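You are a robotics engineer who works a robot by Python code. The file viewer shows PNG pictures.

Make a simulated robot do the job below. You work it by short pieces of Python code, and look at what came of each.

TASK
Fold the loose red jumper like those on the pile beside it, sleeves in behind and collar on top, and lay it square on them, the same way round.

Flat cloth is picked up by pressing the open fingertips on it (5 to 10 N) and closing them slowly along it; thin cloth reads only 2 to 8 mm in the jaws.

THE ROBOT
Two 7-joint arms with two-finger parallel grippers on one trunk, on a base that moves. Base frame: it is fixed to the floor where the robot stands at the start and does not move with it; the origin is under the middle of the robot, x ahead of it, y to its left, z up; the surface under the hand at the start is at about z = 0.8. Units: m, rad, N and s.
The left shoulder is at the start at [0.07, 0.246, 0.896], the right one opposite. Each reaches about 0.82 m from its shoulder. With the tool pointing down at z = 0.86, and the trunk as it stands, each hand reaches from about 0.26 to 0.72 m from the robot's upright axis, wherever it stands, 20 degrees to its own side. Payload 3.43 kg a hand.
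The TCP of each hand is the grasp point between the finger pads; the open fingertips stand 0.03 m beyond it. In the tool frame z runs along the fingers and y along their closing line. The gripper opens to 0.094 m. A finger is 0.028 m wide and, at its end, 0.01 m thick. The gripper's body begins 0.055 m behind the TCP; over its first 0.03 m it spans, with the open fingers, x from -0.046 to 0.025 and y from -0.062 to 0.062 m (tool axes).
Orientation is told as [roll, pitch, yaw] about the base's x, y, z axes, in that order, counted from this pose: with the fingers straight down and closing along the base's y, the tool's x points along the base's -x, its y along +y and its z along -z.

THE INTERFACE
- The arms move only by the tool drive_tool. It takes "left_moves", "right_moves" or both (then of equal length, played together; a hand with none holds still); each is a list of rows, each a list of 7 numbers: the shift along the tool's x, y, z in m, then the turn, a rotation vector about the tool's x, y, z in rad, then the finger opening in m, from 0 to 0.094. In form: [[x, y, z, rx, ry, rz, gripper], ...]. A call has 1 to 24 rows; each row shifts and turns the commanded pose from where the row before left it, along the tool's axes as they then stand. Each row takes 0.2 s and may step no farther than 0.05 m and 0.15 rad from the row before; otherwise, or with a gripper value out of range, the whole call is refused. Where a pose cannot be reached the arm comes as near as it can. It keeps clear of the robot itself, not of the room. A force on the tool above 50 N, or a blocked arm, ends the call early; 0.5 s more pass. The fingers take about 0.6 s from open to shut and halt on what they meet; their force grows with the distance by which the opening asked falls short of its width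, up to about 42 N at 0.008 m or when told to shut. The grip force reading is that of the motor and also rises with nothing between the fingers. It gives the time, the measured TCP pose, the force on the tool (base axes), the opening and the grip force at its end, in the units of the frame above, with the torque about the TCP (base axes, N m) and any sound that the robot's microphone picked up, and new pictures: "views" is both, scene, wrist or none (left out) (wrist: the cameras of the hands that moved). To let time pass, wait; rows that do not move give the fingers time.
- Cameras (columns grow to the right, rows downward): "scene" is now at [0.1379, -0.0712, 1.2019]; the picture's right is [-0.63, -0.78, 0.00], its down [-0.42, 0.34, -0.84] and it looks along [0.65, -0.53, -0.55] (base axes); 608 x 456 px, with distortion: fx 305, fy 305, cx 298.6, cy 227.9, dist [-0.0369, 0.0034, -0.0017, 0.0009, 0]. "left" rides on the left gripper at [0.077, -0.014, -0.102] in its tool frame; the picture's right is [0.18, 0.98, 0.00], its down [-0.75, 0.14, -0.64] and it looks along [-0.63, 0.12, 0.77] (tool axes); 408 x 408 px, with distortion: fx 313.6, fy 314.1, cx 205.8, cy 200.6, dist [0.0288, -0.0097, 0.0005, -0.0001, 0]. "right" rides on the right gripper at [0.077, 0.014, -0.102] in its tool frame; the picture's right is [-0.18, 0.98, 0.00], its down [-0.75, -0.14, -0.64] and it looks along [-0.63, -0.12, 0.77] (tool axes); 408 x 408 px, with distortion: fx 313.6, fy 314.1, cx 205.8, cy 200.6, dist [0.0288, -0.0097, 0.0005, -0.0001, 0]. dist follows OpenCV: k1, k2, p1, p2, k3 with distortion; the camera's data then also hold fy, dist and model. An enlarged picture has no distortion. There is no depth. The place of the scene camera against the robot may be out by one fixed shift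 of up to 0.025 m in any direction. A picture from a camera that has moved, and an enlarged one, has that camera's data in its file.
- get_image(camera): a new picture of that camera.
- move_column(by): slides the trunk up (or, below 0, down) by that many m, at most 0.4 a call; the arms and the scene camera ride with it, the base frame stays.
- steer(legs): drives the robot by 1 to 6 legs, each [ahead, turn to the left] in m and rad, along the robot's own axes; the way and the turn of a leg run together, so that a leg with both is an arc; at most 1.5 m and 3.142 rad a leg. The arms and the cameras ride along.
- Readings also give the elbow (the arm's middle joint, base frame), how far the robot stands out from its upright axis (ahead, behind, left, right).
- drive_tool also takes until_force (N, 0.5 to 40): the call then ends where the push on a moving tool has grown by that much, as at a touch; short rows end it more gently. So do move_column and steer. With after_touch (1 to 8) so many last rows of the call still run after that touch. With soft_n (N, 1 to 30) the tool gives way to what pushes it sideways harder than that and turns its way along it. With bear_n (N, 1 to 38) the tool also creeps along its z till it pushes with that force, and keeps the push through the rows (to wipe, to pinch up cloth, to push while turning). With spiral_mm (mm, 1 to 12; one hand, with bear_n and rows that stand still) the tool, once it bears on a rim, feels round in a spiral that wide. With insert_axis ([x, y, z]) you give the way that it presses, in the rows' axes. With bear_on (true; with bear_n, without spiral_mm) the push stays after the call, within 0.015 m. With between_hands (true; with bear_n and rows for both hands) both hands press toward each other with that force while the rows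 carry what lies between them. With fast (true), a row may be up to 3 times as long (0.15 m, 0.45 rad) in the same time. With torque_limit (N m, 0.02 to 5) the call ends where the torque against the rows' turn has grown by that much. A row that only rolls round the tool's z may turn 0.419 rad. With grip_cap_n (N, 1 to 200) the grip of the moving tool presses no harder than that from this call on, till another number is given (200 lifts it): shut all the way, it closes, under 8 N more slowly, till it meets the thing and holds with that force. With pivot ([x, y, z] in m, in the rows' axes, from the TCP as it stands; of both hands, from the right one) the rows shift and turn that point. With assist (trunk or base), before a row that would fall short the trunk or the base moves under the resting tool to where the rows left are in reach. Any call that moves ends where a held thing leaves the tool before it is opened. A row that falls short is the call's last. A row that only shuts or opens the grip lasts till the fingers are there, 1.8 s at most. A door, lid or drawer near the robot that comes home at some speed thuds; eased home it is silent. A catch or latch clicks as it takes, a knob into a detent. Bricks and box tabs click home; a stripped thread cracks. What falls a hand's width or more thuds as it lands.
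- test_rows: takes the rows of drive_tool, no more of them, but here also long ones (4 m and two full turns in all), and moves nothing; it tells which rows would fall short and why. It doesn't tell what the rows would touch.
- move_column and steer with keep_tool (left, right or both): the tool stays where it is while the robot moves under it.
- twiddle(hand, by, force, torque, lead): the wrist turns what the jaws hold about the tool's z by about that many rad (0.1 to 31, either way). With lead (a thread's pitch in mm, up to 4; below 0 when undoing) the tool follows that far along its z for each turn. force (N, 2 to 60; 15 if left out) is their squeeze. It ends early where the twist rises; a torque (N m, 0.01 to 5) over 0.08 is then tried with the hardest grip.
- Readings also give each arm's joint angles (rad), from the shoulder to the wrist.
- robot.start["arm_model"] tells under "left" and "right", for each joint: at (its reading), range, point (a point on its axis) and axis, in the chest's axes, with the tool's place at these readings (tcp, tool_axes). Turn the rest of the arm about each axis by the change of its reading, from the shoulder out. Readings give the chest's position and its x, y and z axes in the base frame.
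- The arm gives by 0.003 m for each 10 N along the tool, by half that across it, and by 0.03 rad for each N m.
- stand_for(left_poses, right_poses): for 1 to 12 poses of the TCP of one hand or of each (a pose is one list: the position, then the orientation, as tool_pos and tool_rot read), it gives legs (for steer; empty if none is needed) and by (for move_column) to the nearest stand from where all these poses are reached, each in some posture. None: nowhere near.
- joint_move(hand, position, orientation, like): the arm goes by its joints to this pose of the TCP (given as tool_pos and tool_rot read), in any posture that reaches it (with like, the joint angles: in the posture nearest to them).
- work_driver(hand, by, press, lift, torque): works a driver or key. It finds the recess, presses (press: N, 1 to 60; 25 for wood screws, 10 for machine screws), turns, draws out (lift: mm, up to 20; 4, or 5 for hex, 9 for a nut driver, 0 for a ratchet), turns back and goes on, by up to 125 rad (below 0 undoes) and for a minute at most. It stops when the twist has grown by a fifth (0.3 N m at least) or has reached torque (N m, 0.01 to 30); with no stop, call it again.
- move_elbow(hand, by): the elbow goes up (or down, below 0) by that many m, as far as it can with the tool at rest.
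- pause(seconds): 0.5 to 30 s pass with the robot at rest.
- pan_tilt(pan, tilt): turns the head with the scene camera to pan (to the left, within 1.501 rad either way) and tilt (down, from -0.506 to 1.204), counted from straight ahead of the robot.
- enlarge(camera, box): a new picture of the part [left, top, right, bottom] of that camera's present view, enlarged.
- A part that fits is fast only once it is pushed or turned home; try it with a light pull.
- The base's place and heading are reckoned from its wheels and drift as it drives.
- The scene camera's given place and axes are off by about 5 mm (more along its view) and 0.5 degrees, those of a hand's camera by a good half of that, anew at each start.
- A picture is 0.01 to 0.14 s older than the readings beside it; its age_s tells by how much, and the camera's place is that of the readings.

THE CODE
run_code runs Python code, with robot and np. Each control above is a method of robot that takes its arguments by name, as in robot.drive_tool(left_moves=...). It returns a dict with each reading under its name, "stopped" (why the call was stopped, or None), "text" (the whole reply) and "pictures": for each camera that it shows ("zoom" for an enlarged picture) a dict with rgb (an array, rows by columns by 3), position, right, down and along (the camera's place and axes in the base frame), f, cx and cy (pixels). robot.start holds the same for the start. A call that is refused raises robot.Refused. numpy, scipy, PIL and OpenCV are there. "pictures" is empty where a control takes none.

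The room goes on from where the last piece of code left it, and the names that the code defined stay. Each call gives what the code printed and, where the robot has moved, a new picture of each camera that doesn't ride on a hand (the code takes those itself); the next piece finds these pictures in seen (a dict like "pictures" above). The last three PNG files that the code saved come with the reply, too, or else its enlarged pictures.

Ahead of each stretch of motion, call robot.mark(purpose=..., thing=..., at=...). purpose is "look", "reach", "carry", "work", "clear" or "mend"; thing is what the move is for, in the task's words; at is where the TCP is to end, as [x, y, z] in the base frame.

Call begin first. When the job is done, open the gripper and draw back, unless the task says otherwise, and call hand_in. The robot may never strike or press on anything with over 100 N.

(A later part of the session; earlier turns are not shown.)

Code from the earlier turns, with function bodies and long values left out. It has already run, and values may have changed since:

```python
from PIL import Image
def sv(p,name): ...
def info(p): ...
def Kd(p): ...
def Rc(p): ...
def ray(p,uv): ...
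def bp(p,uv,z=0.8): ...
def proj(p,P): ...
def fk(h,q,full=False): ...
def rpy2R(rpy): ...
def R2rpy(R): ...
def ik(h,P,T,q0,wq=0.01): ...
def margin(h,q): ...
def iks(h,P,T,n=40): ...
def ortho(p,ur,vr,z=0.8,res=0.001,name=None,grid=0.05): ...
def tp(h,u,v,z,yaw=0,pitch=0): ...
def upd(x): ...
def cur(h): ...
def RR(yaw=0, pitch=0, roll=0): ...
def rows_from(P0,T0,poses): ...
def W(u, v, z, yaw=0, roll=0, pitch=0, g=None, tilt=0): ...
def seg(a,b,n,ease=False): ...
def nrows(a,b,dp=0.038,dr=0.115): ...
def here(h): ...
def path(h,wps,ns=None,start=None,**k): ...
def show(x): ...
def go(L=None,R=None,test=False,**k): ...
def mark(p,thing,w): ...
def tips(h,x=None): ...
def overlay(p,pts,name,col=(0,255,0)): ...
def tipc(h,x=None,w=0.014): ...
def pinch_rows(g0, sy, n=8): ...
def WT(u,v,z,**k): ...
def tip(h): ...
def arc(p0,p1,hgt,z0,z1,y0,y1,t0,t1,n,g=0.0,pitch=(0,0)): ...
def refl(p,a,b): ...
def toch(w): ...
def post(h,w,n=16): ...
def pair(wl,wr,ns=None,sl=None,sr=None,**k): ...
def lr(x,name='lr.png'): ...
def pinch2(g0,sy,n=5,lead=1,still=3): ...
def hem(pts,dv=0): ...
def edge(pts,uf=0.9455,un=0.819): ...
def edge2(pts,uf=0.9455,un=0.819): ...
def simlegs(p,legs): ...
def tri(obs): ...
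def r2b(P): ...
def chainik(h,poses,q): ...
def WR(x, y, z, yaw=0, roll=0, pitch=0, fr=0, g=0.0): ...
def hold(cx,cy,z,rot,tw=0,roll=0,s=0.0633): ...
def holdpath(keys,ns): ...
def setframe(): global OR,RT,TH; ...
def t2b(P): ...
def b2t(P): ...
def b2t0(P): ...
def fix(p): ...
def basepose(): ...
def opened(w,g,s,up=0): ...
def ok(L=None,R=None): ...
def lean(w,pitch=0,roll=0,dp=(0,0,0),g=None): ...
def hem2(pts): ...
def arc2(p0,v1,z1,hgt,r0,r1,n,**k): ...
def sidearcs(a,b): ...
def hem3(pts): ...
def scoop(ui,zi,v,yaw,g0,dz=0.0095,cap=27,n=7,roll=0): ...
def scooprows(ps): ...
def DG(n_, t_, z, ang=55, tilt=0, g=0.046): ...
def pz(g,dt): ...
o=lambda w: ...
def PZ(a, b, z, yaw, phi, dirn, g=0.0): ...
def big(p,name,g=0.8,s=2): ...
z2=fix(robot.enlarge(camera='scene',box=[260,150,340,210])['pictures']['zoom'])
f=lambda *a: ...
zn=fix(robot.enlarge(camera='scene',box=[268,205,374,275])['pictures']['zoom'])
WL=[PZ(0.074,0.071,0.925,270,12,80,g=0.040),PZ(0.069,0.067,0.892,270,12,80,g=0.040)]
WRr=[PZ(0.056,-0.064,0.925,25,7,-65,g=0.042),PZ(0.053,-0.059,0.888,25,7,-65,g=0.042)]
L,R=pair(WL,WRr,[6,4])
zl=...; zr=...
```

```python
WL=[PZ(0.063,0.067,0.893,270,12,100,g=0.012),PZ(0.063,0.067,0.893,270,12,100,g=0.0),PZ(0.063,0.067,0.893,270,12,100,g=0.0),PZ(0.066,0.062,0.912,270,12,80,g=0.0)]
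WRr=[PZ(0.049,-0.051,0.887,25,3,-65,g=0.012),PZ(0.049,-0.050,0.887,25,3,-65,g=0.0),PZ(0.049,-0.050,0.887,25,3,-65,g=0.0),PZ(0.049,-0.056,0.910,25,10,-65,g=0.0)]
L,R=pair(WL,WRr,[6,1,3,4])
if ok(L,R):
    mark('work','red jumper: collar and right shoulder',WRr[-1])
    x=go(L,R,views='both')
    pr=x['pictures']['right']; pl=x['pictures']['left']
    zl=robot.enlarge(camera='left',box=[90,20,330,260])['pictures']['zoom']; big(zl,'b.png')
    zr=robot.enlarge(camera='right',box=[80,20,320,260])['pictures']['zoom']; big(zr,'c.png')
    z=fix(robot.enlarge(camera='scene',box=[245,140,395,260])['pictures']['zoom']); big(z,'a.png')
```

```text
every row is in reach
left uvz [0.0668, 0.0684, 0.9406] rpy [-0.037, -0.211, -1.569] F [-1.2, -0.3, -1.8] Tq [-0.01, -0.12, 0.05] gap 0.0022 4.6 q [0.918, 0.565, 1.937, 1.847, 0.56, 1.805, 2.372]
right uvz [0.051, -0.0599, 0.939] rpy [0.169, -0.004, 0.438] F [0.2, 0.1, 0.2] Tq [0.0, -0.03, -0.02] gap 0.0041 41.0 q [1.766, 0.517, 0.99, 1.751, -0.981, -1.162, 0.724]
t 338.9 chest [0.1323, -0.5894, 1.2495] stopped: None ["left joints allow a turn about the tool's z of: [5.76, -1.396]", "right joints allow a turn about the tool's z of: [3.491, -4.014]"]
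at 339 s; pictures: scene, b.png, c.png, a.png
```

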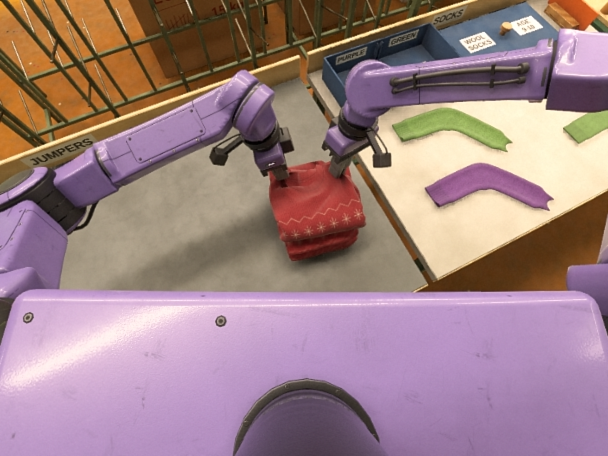

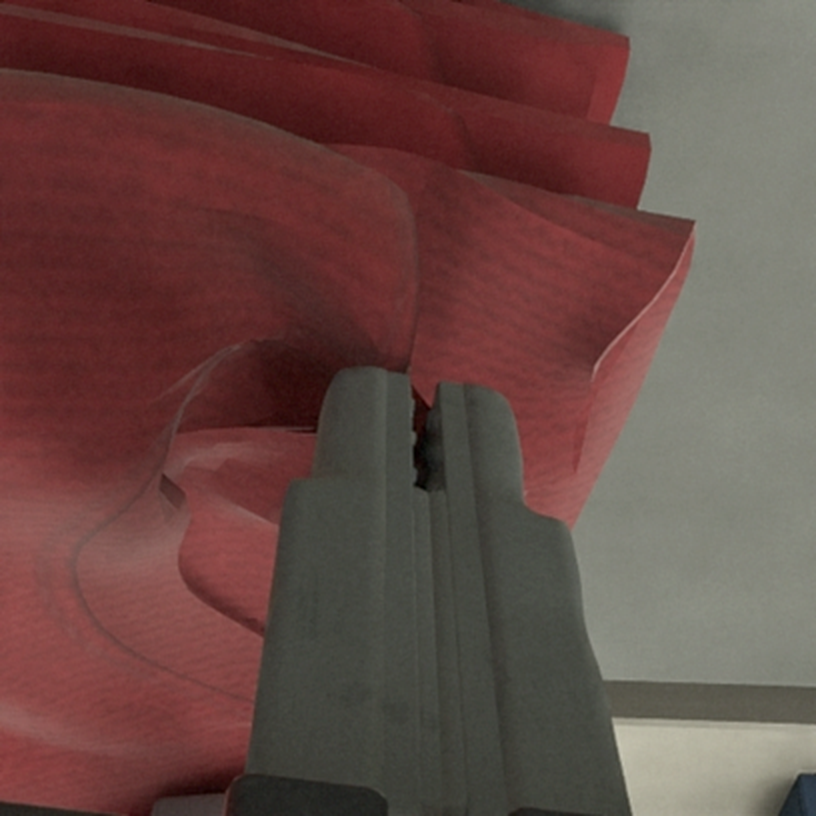

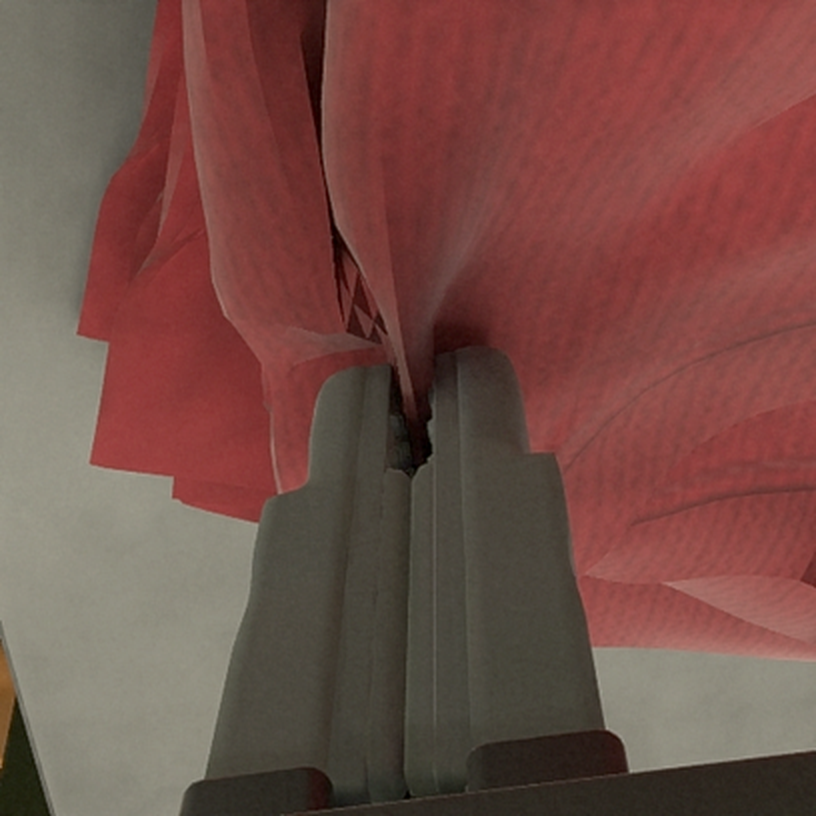

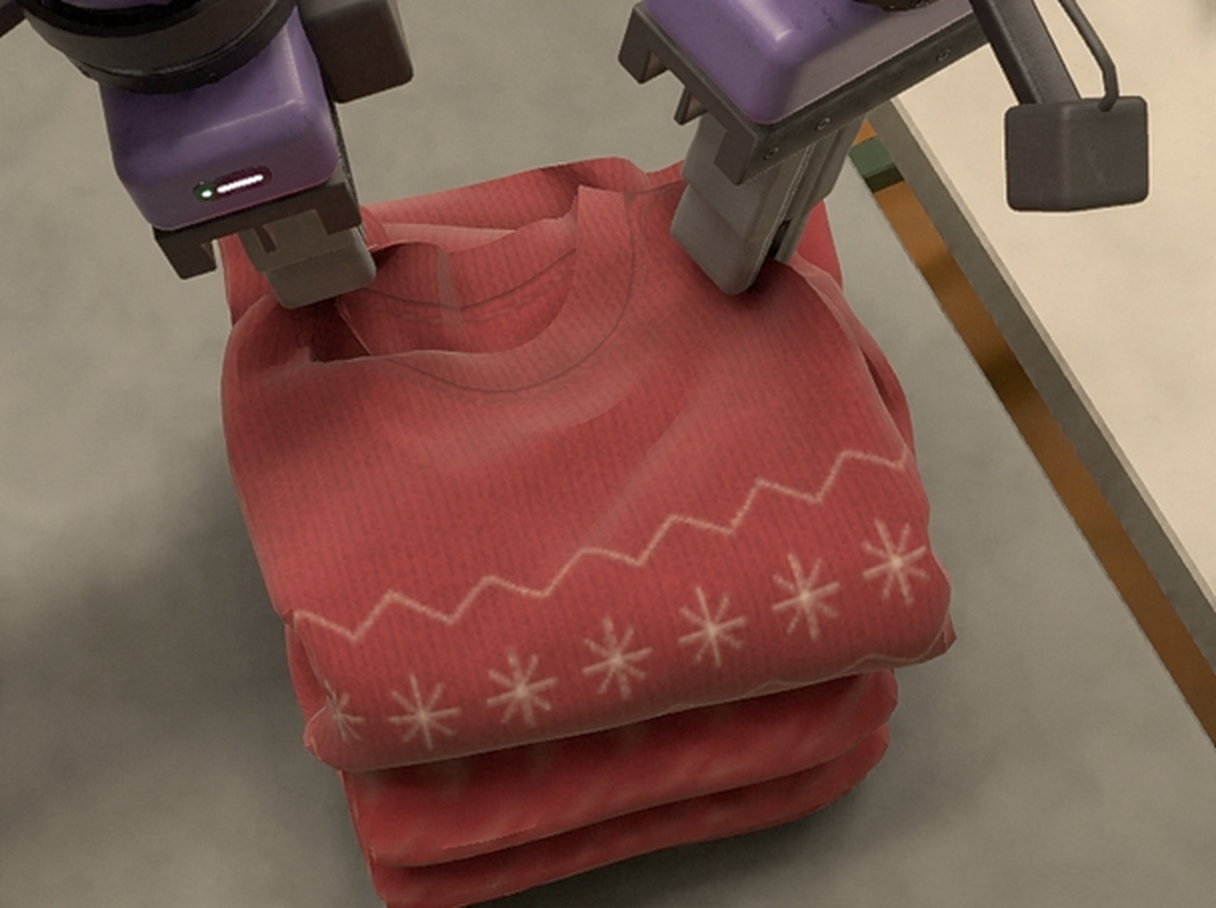

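```python
WL=[PZ(0.075,0.054,0.914,270,18,40,g=0.0),PZ(0.079,0.052,0.900,270,26,25,g=0.0)]
WRr=[PZ(0.048,-0.069,0.910,22,16,-68,g=0.0),PZ(0.048,-0.073,0.897,20,24,-70,g=0.0)]
L,R=pair(WL,WRr,[4,4])
if ok(L,R):
    mark('work','red jumper: collar and right shoulder',WRr[-1])
    x=go(L,R,views='both')
    pr=x['pictures']['right']; pl=x['pictures']['left']
    Image.fromarray(np.hstack([np.asarray(pl['rgb']),np.asarray(pr['rgb'])]).astype(np.uint8)).resize((1632,816),Image.LANCZOS).save('b.png')
    z=fix(robot.enlarge(camera='scene',box=[245,145,395,265])['pictures']['zoom']); big(z,'a.png')
    ortho(z,(-0.16,0.16),(-0.16,0.16),z=0.897,res=0.0004,name='c.png',grid=0.02)
```

```text
every row is in reach
left uvz [0.091, 0.0571, 0.928] rpy [-0.412, -0.187, -1.532] F [-1.7, 0.0, -2.5] Tq [0.04, -0.08, -0.02] gap 0.0022 4.0 q [0.993, 0.407, 1.943, 1.408, 0.848, 1.948, 2.063]
right uvz [0.0525, -0.0848, 0.9248] rpy [0.426, 0.002, 0.346] F [0.6, 0.1, 1.3] Tq [-0.05, 0.04, 0.06] gap 0.0041 41.9 q [1.63, 0.66, 1.065, 1.648, -0.77, -1.147, 0.475]
t 341.1 chest [0.1319, -0.5896, 1.2494] stopped: None ["left joints allow a turn about the tool's z of: [5.061, -1.571]", "right joints allow a turn about the tool's z of: [3.665, -3.665]"]
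at 341 s; pictures: scene, b.png, a.png, c.png
```

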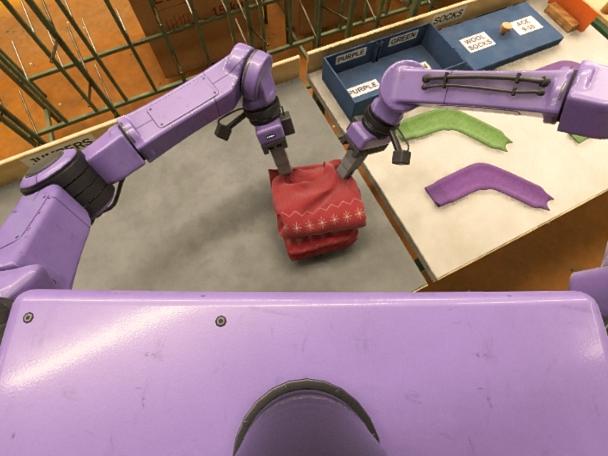

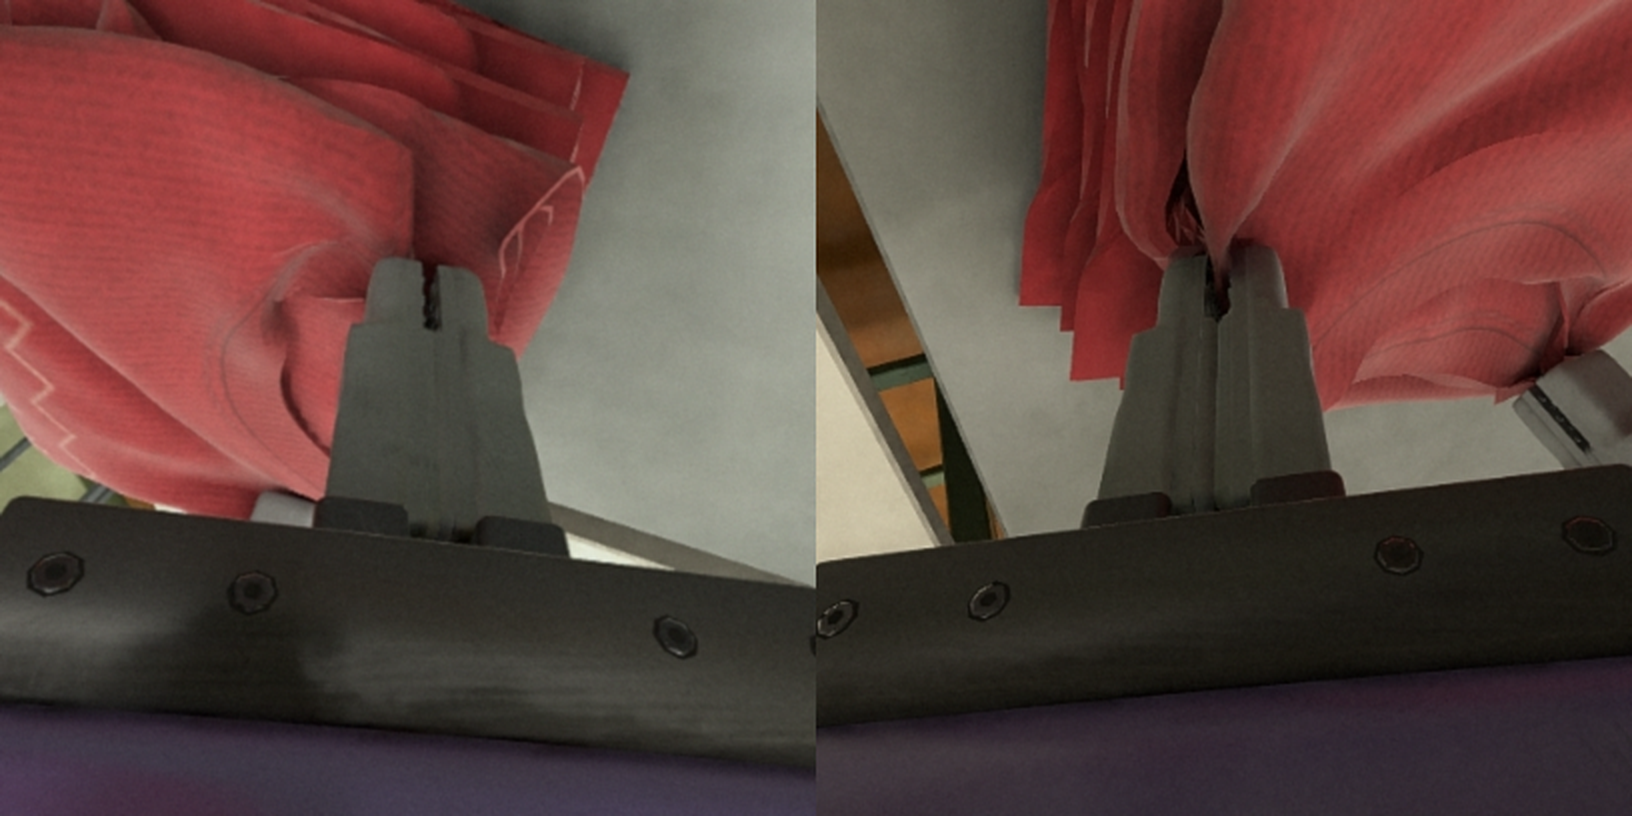

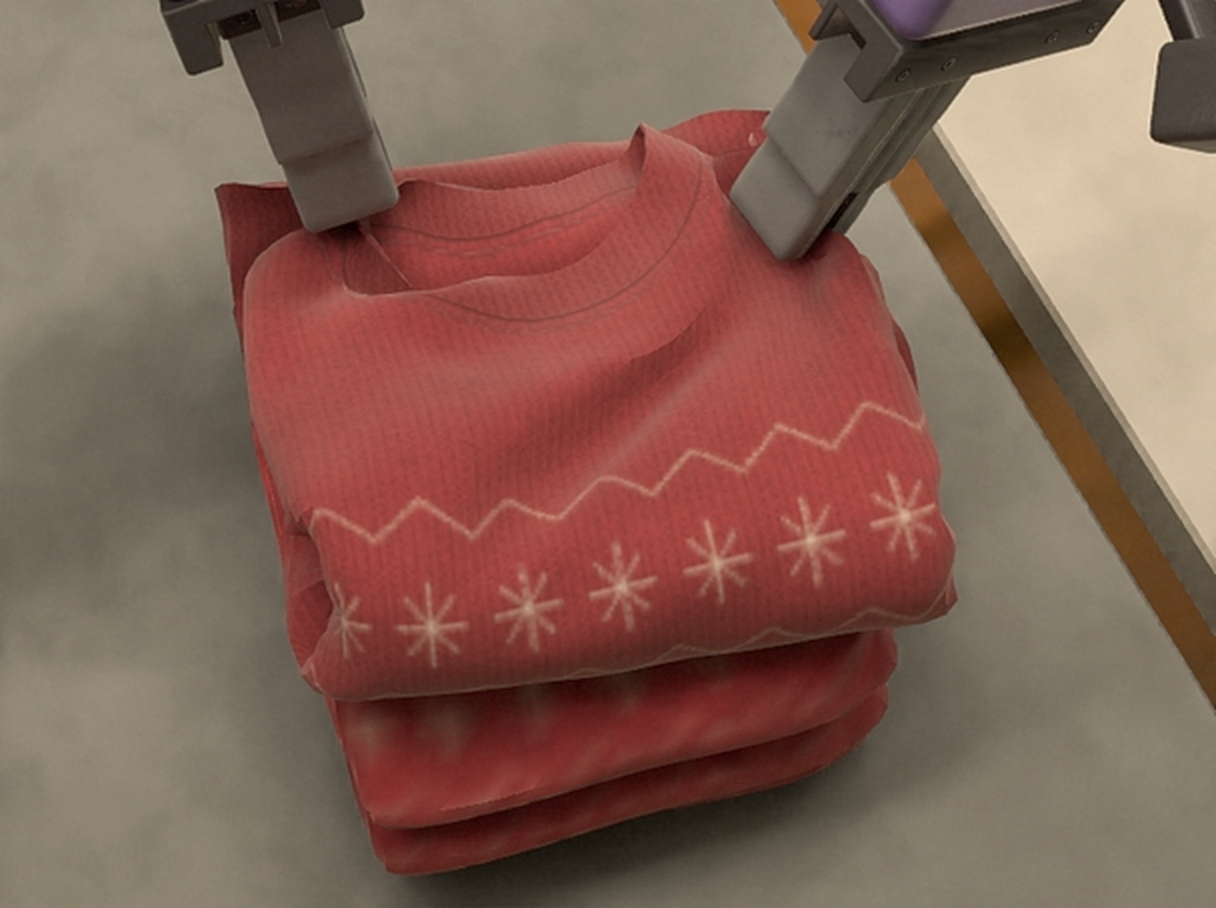

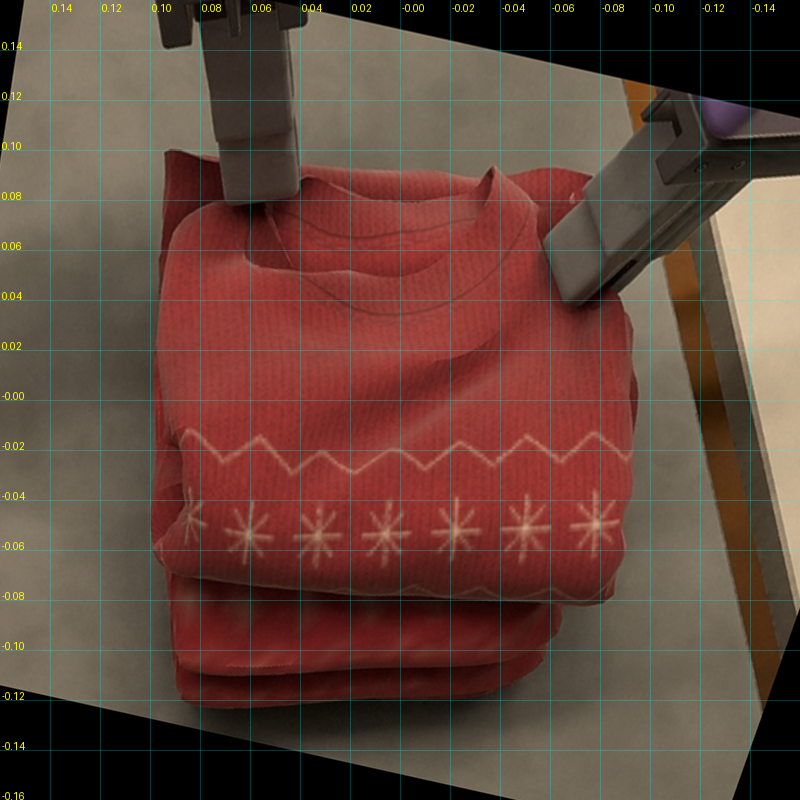

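```python
S=[(315,512),(418,498),(510,500),(605,477),(692,452),(780,425),(868,405)]
for q in [(25,325),(50,385),(72,440)]:
    for i,s in enumerate(S):
        X,e=tri([(z,f(*s)),(pl,f(*q))])
        if 0.87<X[2]<0.97: print(q,i,X,e)
zl=robot.enlarge(camera='left',box=[0,60,200,260])['pictures']['zoom']; big(zl,'b.png')
```

```text
(25, 325) 0 [-0.01   0.065  0.94 ] [[32.8, -43.5], [-34.1, -66.3]]
(25, 325) 1 [-0.017  0.044  0.934] [[21.7, -28.5], [-18.1, -38.3]]
(25, 325) 2 [-0.026  0.025  0.929] [[13.4, -17.5], [-9.3, -21.1]]
(25, 325) 3 [-0.031  0.006  0.926] [[1.8, -2.3], [-1.0, -2.5]]
(25, 325) 4 [-0.035 -0.011  0.924] [[-9.6, 12.1], [4.5, 12.8]]
(25, 325) 5 [-0.039 -0.028  0.923] [[-21.7, 26.7], [8.4, 26.7]]
(25, 325) 6 [-0.045 -0.045  0.923] [[-33.4, 40.1], [10.5, 38.0]]
(50, 385) 0 [-0.005  0.062  0.944] [[35.9, -57.2], [-42.3, -80.2]]
(50, 385) 1 [-0.011  0.04   0.939] [[27.0, -42.6], [-25.5, -52.4]]
(50, 385) 2 [-0.02   0.02   0.933] [[20.6, -32.2], [-16.2, -35.4]]
(50, 385) 3 [-0.025 -0.001  0.93 ] [[11.2, -17.1], [-7.2, -17.3]]
(50, 385) 4 [-0.029 -0.019  0.927] [[1.8, -2.8], [-1.0, -2.5]]
(50, 385) 5 [-0.034 -0.037  0.926] [[-8.1, 12.0], [3.6, 10.8]]
(50, 385) 6 [-0.039 -0.056  0.924] [[-17.6, 25.3], [6.5, 21.5]]
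(72, 440) 0 [0.001 0.06  0.948] [[36.8, -70.6], [-50.5, -93.7]]
(72, 440) 1 [-0.006  0.037  0.943] [[29.8, -56.7], [-32.8, -65.6]]
(72, 440) 2 [-0.014  0.016  0.938] [[25.1, -47.2], [-23.1, -48.6]]
(72, 440) 3 [-0.019 -0.005  0.934] [[17.6, -32.5], [-13.4, -30.6]]
(72, 440) 4 [-0.023 -0.025  0.932] [[10.2, -18.4], [-6.4, -16.2]]
(72, 440) 5 [-0.027 -0.045  0.93 ] [[2.3, -4.0], [-1.2, -3.2]]
(72, 440) 6 [-0.032 -0.064  0.928] [[-5.2, 9.0], [2.3, 7.1]]
at 341 s; pictures: b.png
```

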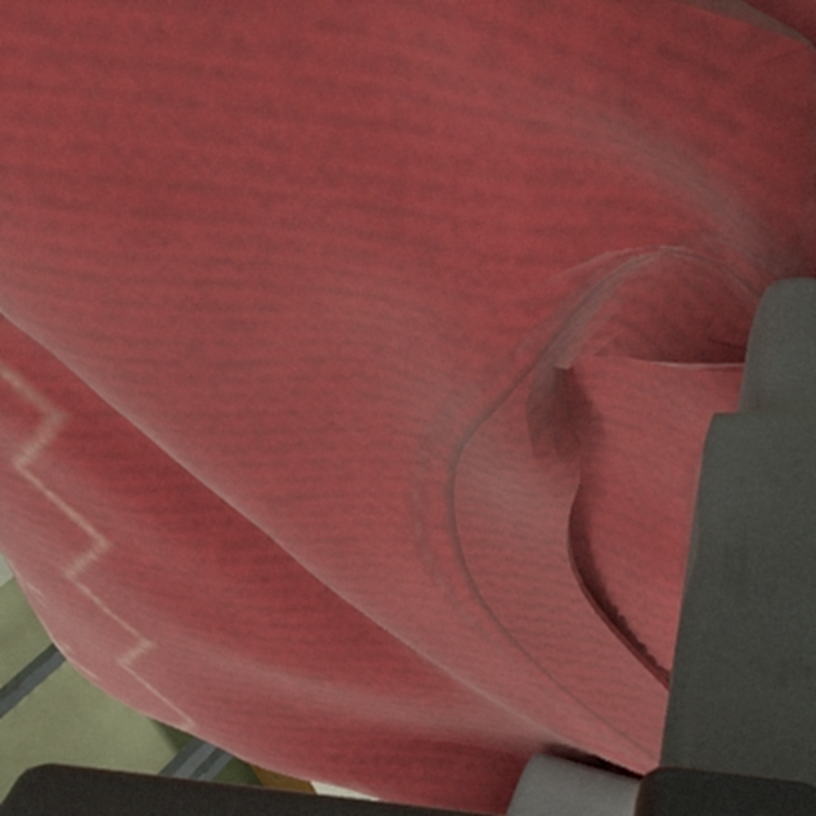

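```python
WL=[PZ(0.074,0.052,0.897,270,26,25,g=0.0),PZ(0.076,0.052,0.898,270,24,25,g=0.018),PZ(0.105,0.056,0.897,270,18,25,g=0.018),PZ(0.10,0.10,0.95,270,15,60,g=0.03),PZ(0.02,0.20,0.95,270,20,90,g=0.04)]
WRr=[PZ(0.046,-0.072,0.896,20,24,-70,g=0.0),PZ(0.046,-0.073,0.899,20,20,-70,g=0.018),PZ(0.054,-0.098,0.900,20,14,-70,g=0.018),PZ(0.03,-0.075,0.96,12,8,-70,g=0.04),PZ(-0.052,0.003,0.955,0,0,-70,g=0.08)]
L,R=pair(WL,WRr,[2,3,4,5,7])
if ok(L,R):
    mark('clear','red jumper',WRr[-1])
    x=go(L,R,views='both')
    pr=x['pictures']['right']; pl=x['pictures']['left']; plA=pl
    Image.fromarray(np.hstack([np.asarray(pl['rgb']),np.asarray(pr['rgb'])]).astype(np.uint8)).resize((1632,816),Image.LANCZOS).save('b.png')
    z=fix(robot.enlarge(camera='scene',box=[245,145,395,265])['pictures']['zoom']); big(z,'a.png')
```

```text
every row is in reach
left uvz [0.0203, 0.2101, 0.9785] rpy [-0.004, -0.347, -1.572] F [-1.2, -0.6, -1.7] Tq [0.02, -0.12, 0.07] gap 0.04 0.0 q [0.641, 1.208, 2.211, 2.342, 0.867, 1.504, 2.361]
right uvz [-0.0525, 0.0033, 0.9845] rpy [-0.002, -0.003, 0.002] F [0.0, -0.9, 0.7] Tq [0.12, -0.04, 0.0] gap 0.0797 0.0 q [2.084, 0.319, 0.906, 2.164, -1.091, -1.079, 1.686]
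t 345.8 chest [0.1322, -0.5897, 1.25] stopped: None ["left joints allow a turn about the tool's z of: [5.411, -0.698]", "right joints allow a turn about the tool's z of: [2.269, -4.887]"]
at 346 s; pictures: scene, b.png, a.png
```

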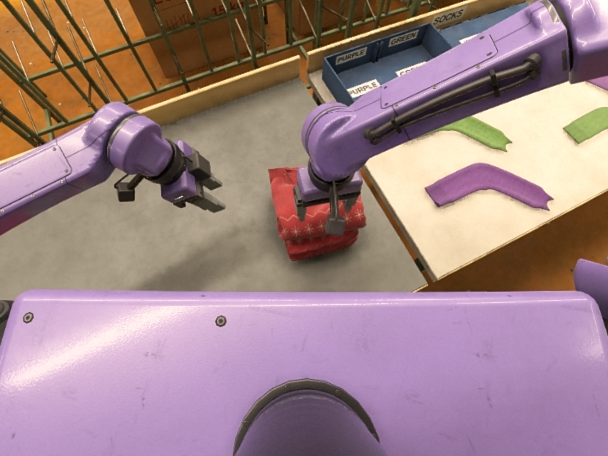

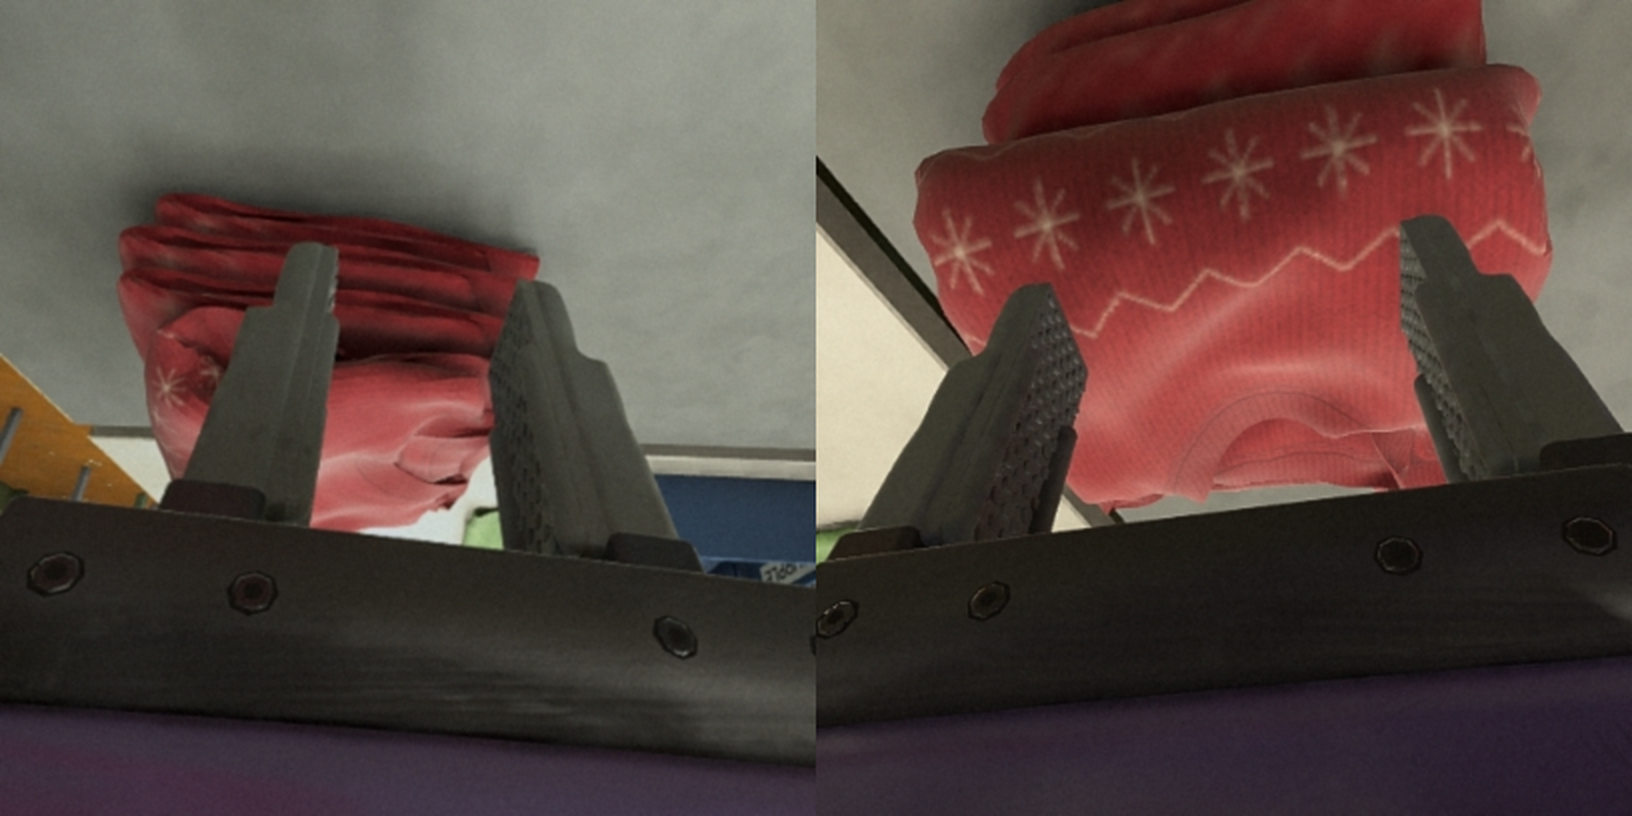

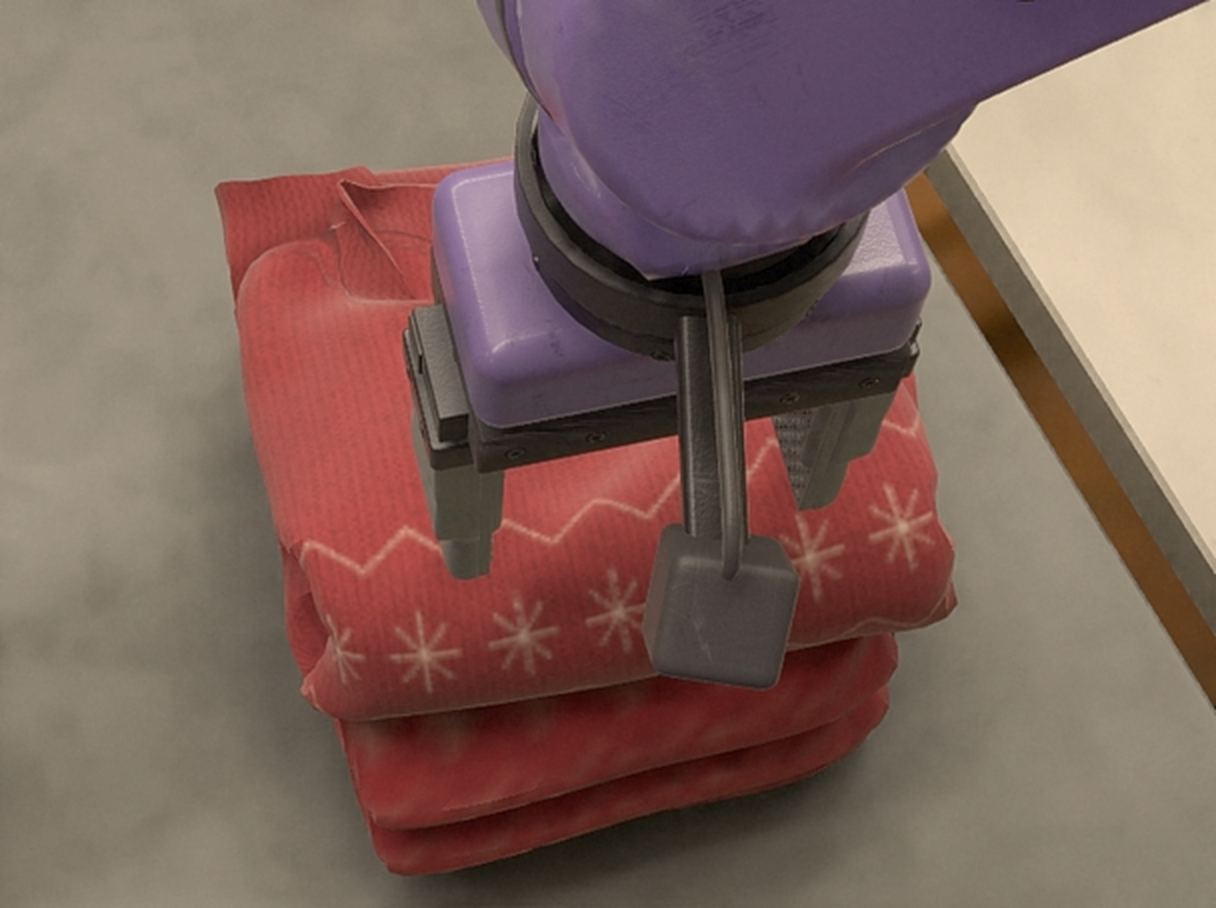

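```python
for s,q in [((425,655),(1443-816,127)),((525,637),(1338-816,148)),((902,527),(960-816,253))]:
    print(tri([(z,f(*s)),(pr,f(*q))]))
r1=PZ(-0.050,0.003,0.932,0,0,0,g=0.08); r2=PZ(-0.052,0.003,0.885,0,0,0,g=0.08)
R=path('right',[r1,r2],[2,6])
mark('work','red jumper: pat the fold flat',PZ(-0.052,0.003,0.895,0,0,0))
x=go(None,R,until_force=8,views='wrist'); print(tip('right'))
pr=x['pictures']['right']; pl=robot.get_image(camera='left')['pictures']['left']
Image.fromarray(np.hstack([np.asarray(pl['rgb']),np.asarray(pr['rgb'])]).astype(np.uint8)).resize((1632,816),Image.LANCZOS).save('b.png')
z=fix(robot.enlarge(camera='scene',box=[245,145,395,265])['pictures']['zoom']); big(z,'a.png')
```

```text
(array([-0.066,  0.065,  0.908]), [[0.2, 0.9], [0.1, 0.9]])
(array([-0.066,  0.037,  0.906]), [[-0.0, -0.0], [-0.0, -0.1]])
(array([-0.068, -0.065,  0.937]), [[-0.2, -0.6], [-0.3, -0.6]])
left uvz [0.0198, 0.2104, 0.978] rpy [-0.004, -0.347, -1.572] F [-0.9, -0.4, -1.5] Tq [-0.02, -0.07, 0.05] gap 0.04 0.1 q [0.667, 1.215, 2.18, 2.339, 0.876, 1.489, 2.368]
right uvz [-0.0514, 0.0033, 0.9307] rpy [-0.002, -0.004, 0.0] F [-0.4, -1.1, 6.4] Tq [0.12, -0.02, -0.02] gap 0.0796 0.1 q [1.962, 0.25, 0.831, 2.098, -1.257, -0.988, 1.726]
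t 349.0 chest [0.1318, -0.5893, 1.251] stopped: stopped in row 8 (right hand): the force on the tool changed by as much as was asked; the commanded pose now lies on the row's line, as far along as the tool got ["right joints allow a turn about the tool's z of: [1.92, -4.887]", "stopped in row 8 (right hand): the force on the tool changed by as much as was asked; the commanded pose now lies on the row's line, as far along as the tool got"]
[-0.05131155  0.00326127  0.9007003 ]
at 349 s; pictures: scene, b.png, a.png
```

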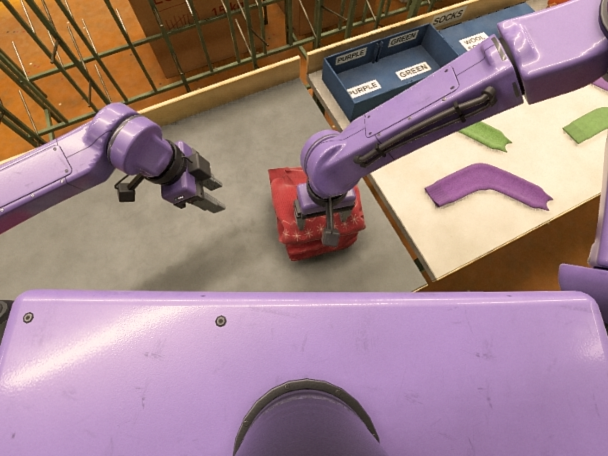

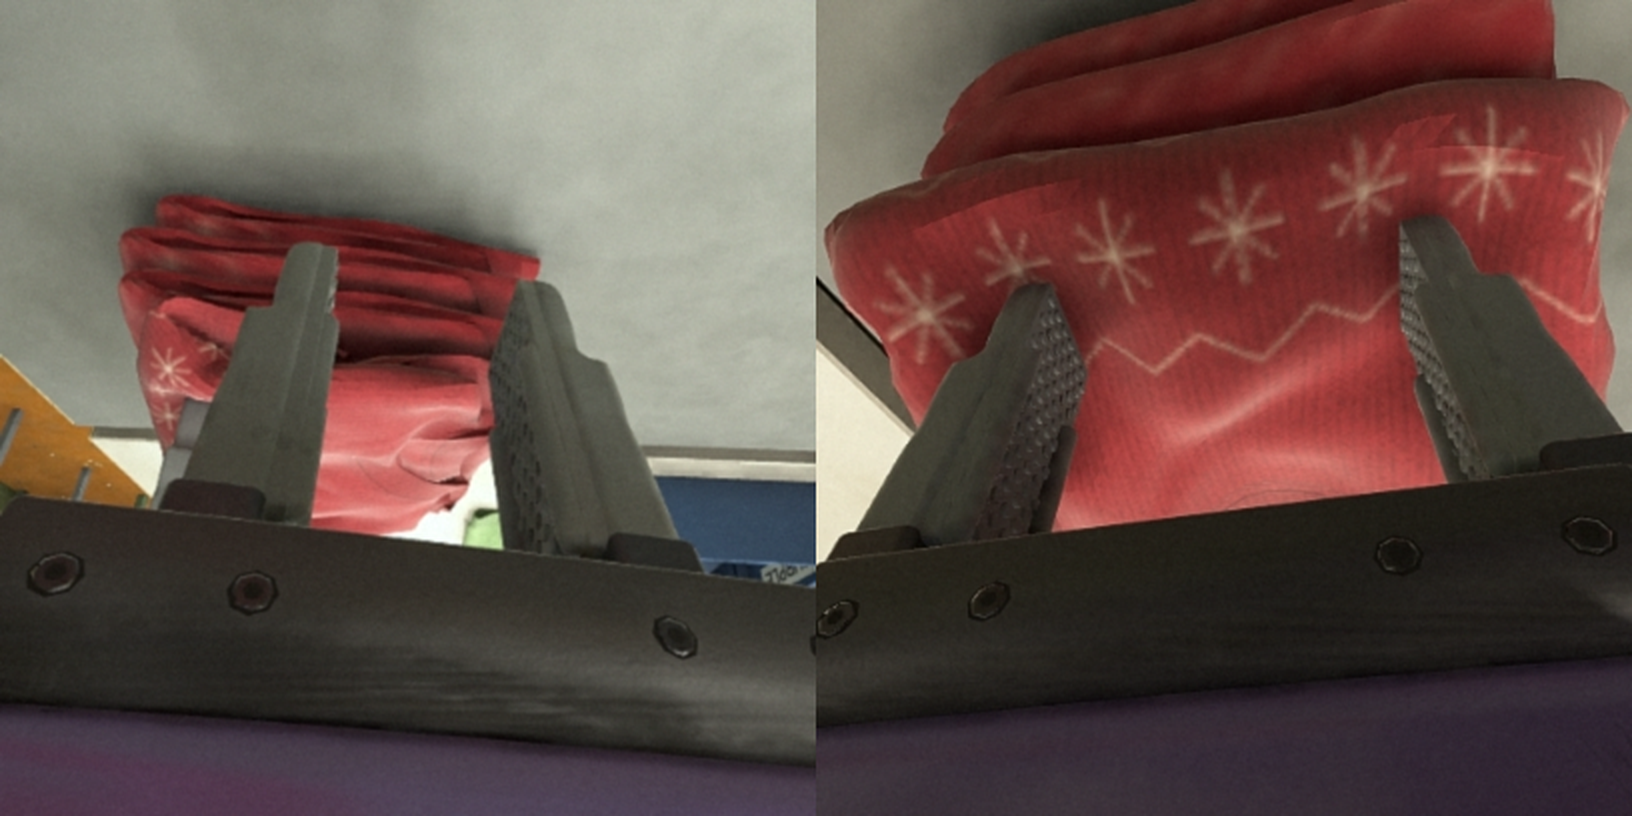

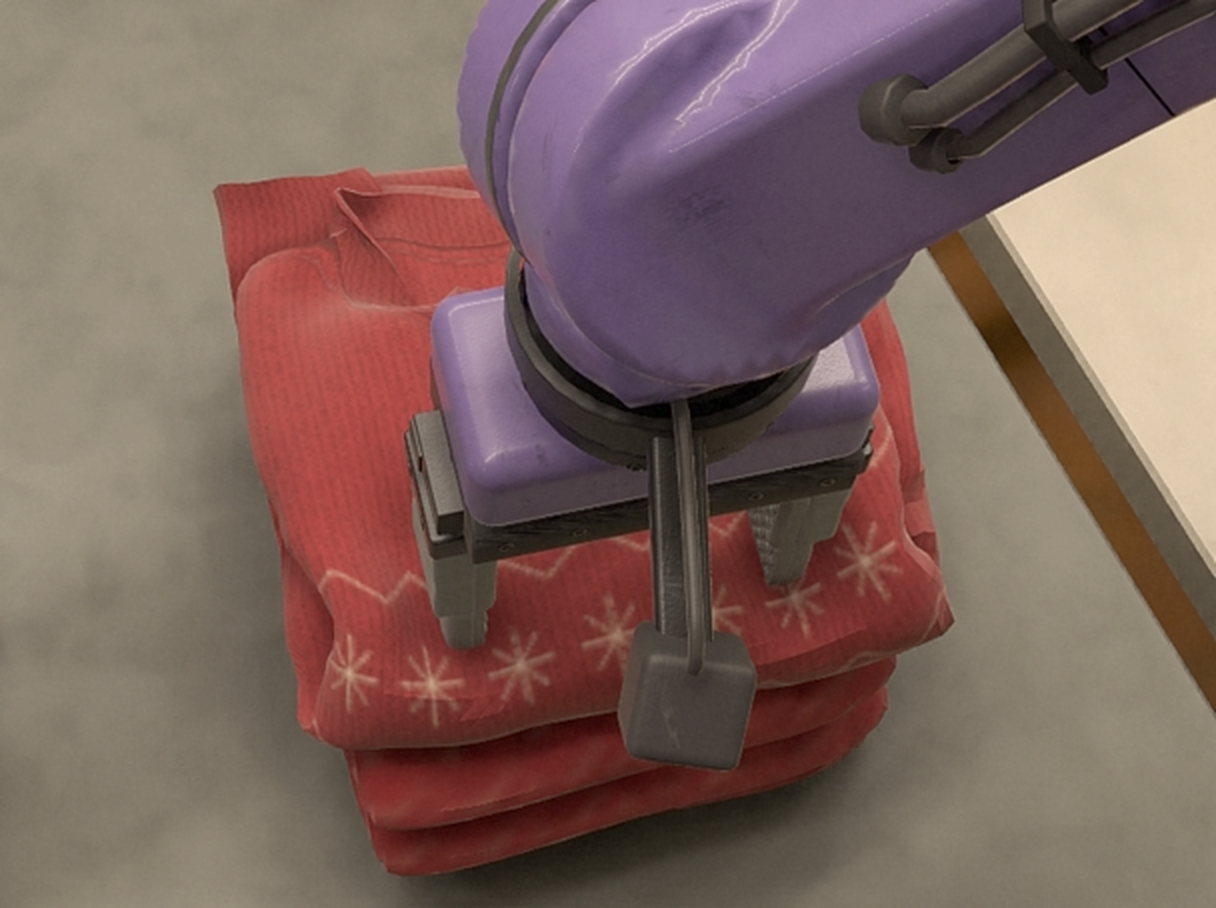

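```python
r1=PZ(-0.052,0.003,0.95,0,0,0,g=0.08); r2=PZ(-0.055,-0.08,1.01,10,5,-90,g=0.08); r3=PZ(-0.06,-0.19,1.02,25,10,-90,g=0.08)
R=path('right',[r1,r2,r3],[4,4,5])
if ok(None,R):
    mark('clear','red jumper',r3)
    x=go(None,R,views='both')
    pr=x['pictures']['right']; pl=robot.get_image(camera='left')['pictures']['left']
    Image.fromarray(np.hstack([np.asarray(pl['rgb']),np.asarray(pr['rgb'])]).astype(np.uint8)).resize((1632,816),Image.LANCZOS).save('b.png')
    z=fix(robot.enlarge(camera='scene',box=[245,150,395,270])['pictures']['zoom']); big(z,'a.png')
    ortho(z,(-0.16,0.16),(-0.16,0.16),z=0.897,res=0.0004,name='c.png',grid=0.02)
```

```text
every row is in reach
left uvz [0.0201, 0.2105, 0.9779] rpy [-0.005, -0.347, -1.57] F [-0.9, -0.5, -1.3] Tq [0.0, -0.09, 0.06] gap 0.04 0.1 q [0.667, 1.215, 2.18, 2.339, 0.876, 1.491, 2.368]
right uvz [-0.0595, -0.1958, 1.0476] rpy [0.162, -0.068, 0.432] F [0.7, -0.6, 0.9] Tq [0.08, 0.06, 0.01] gap 0.0797 0.0 q [2.307, 1.246, 0.737, 2.271, -0.915, -1.461, 0.642]
t 352.2 chest [0.1323, -0.5895, 1.251] stopped: None ["right joints allow a turn about the tool's z of: [4.189, -3.665]"]
at 352 s; pictures: scene, b.png, a.png, c.png
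```

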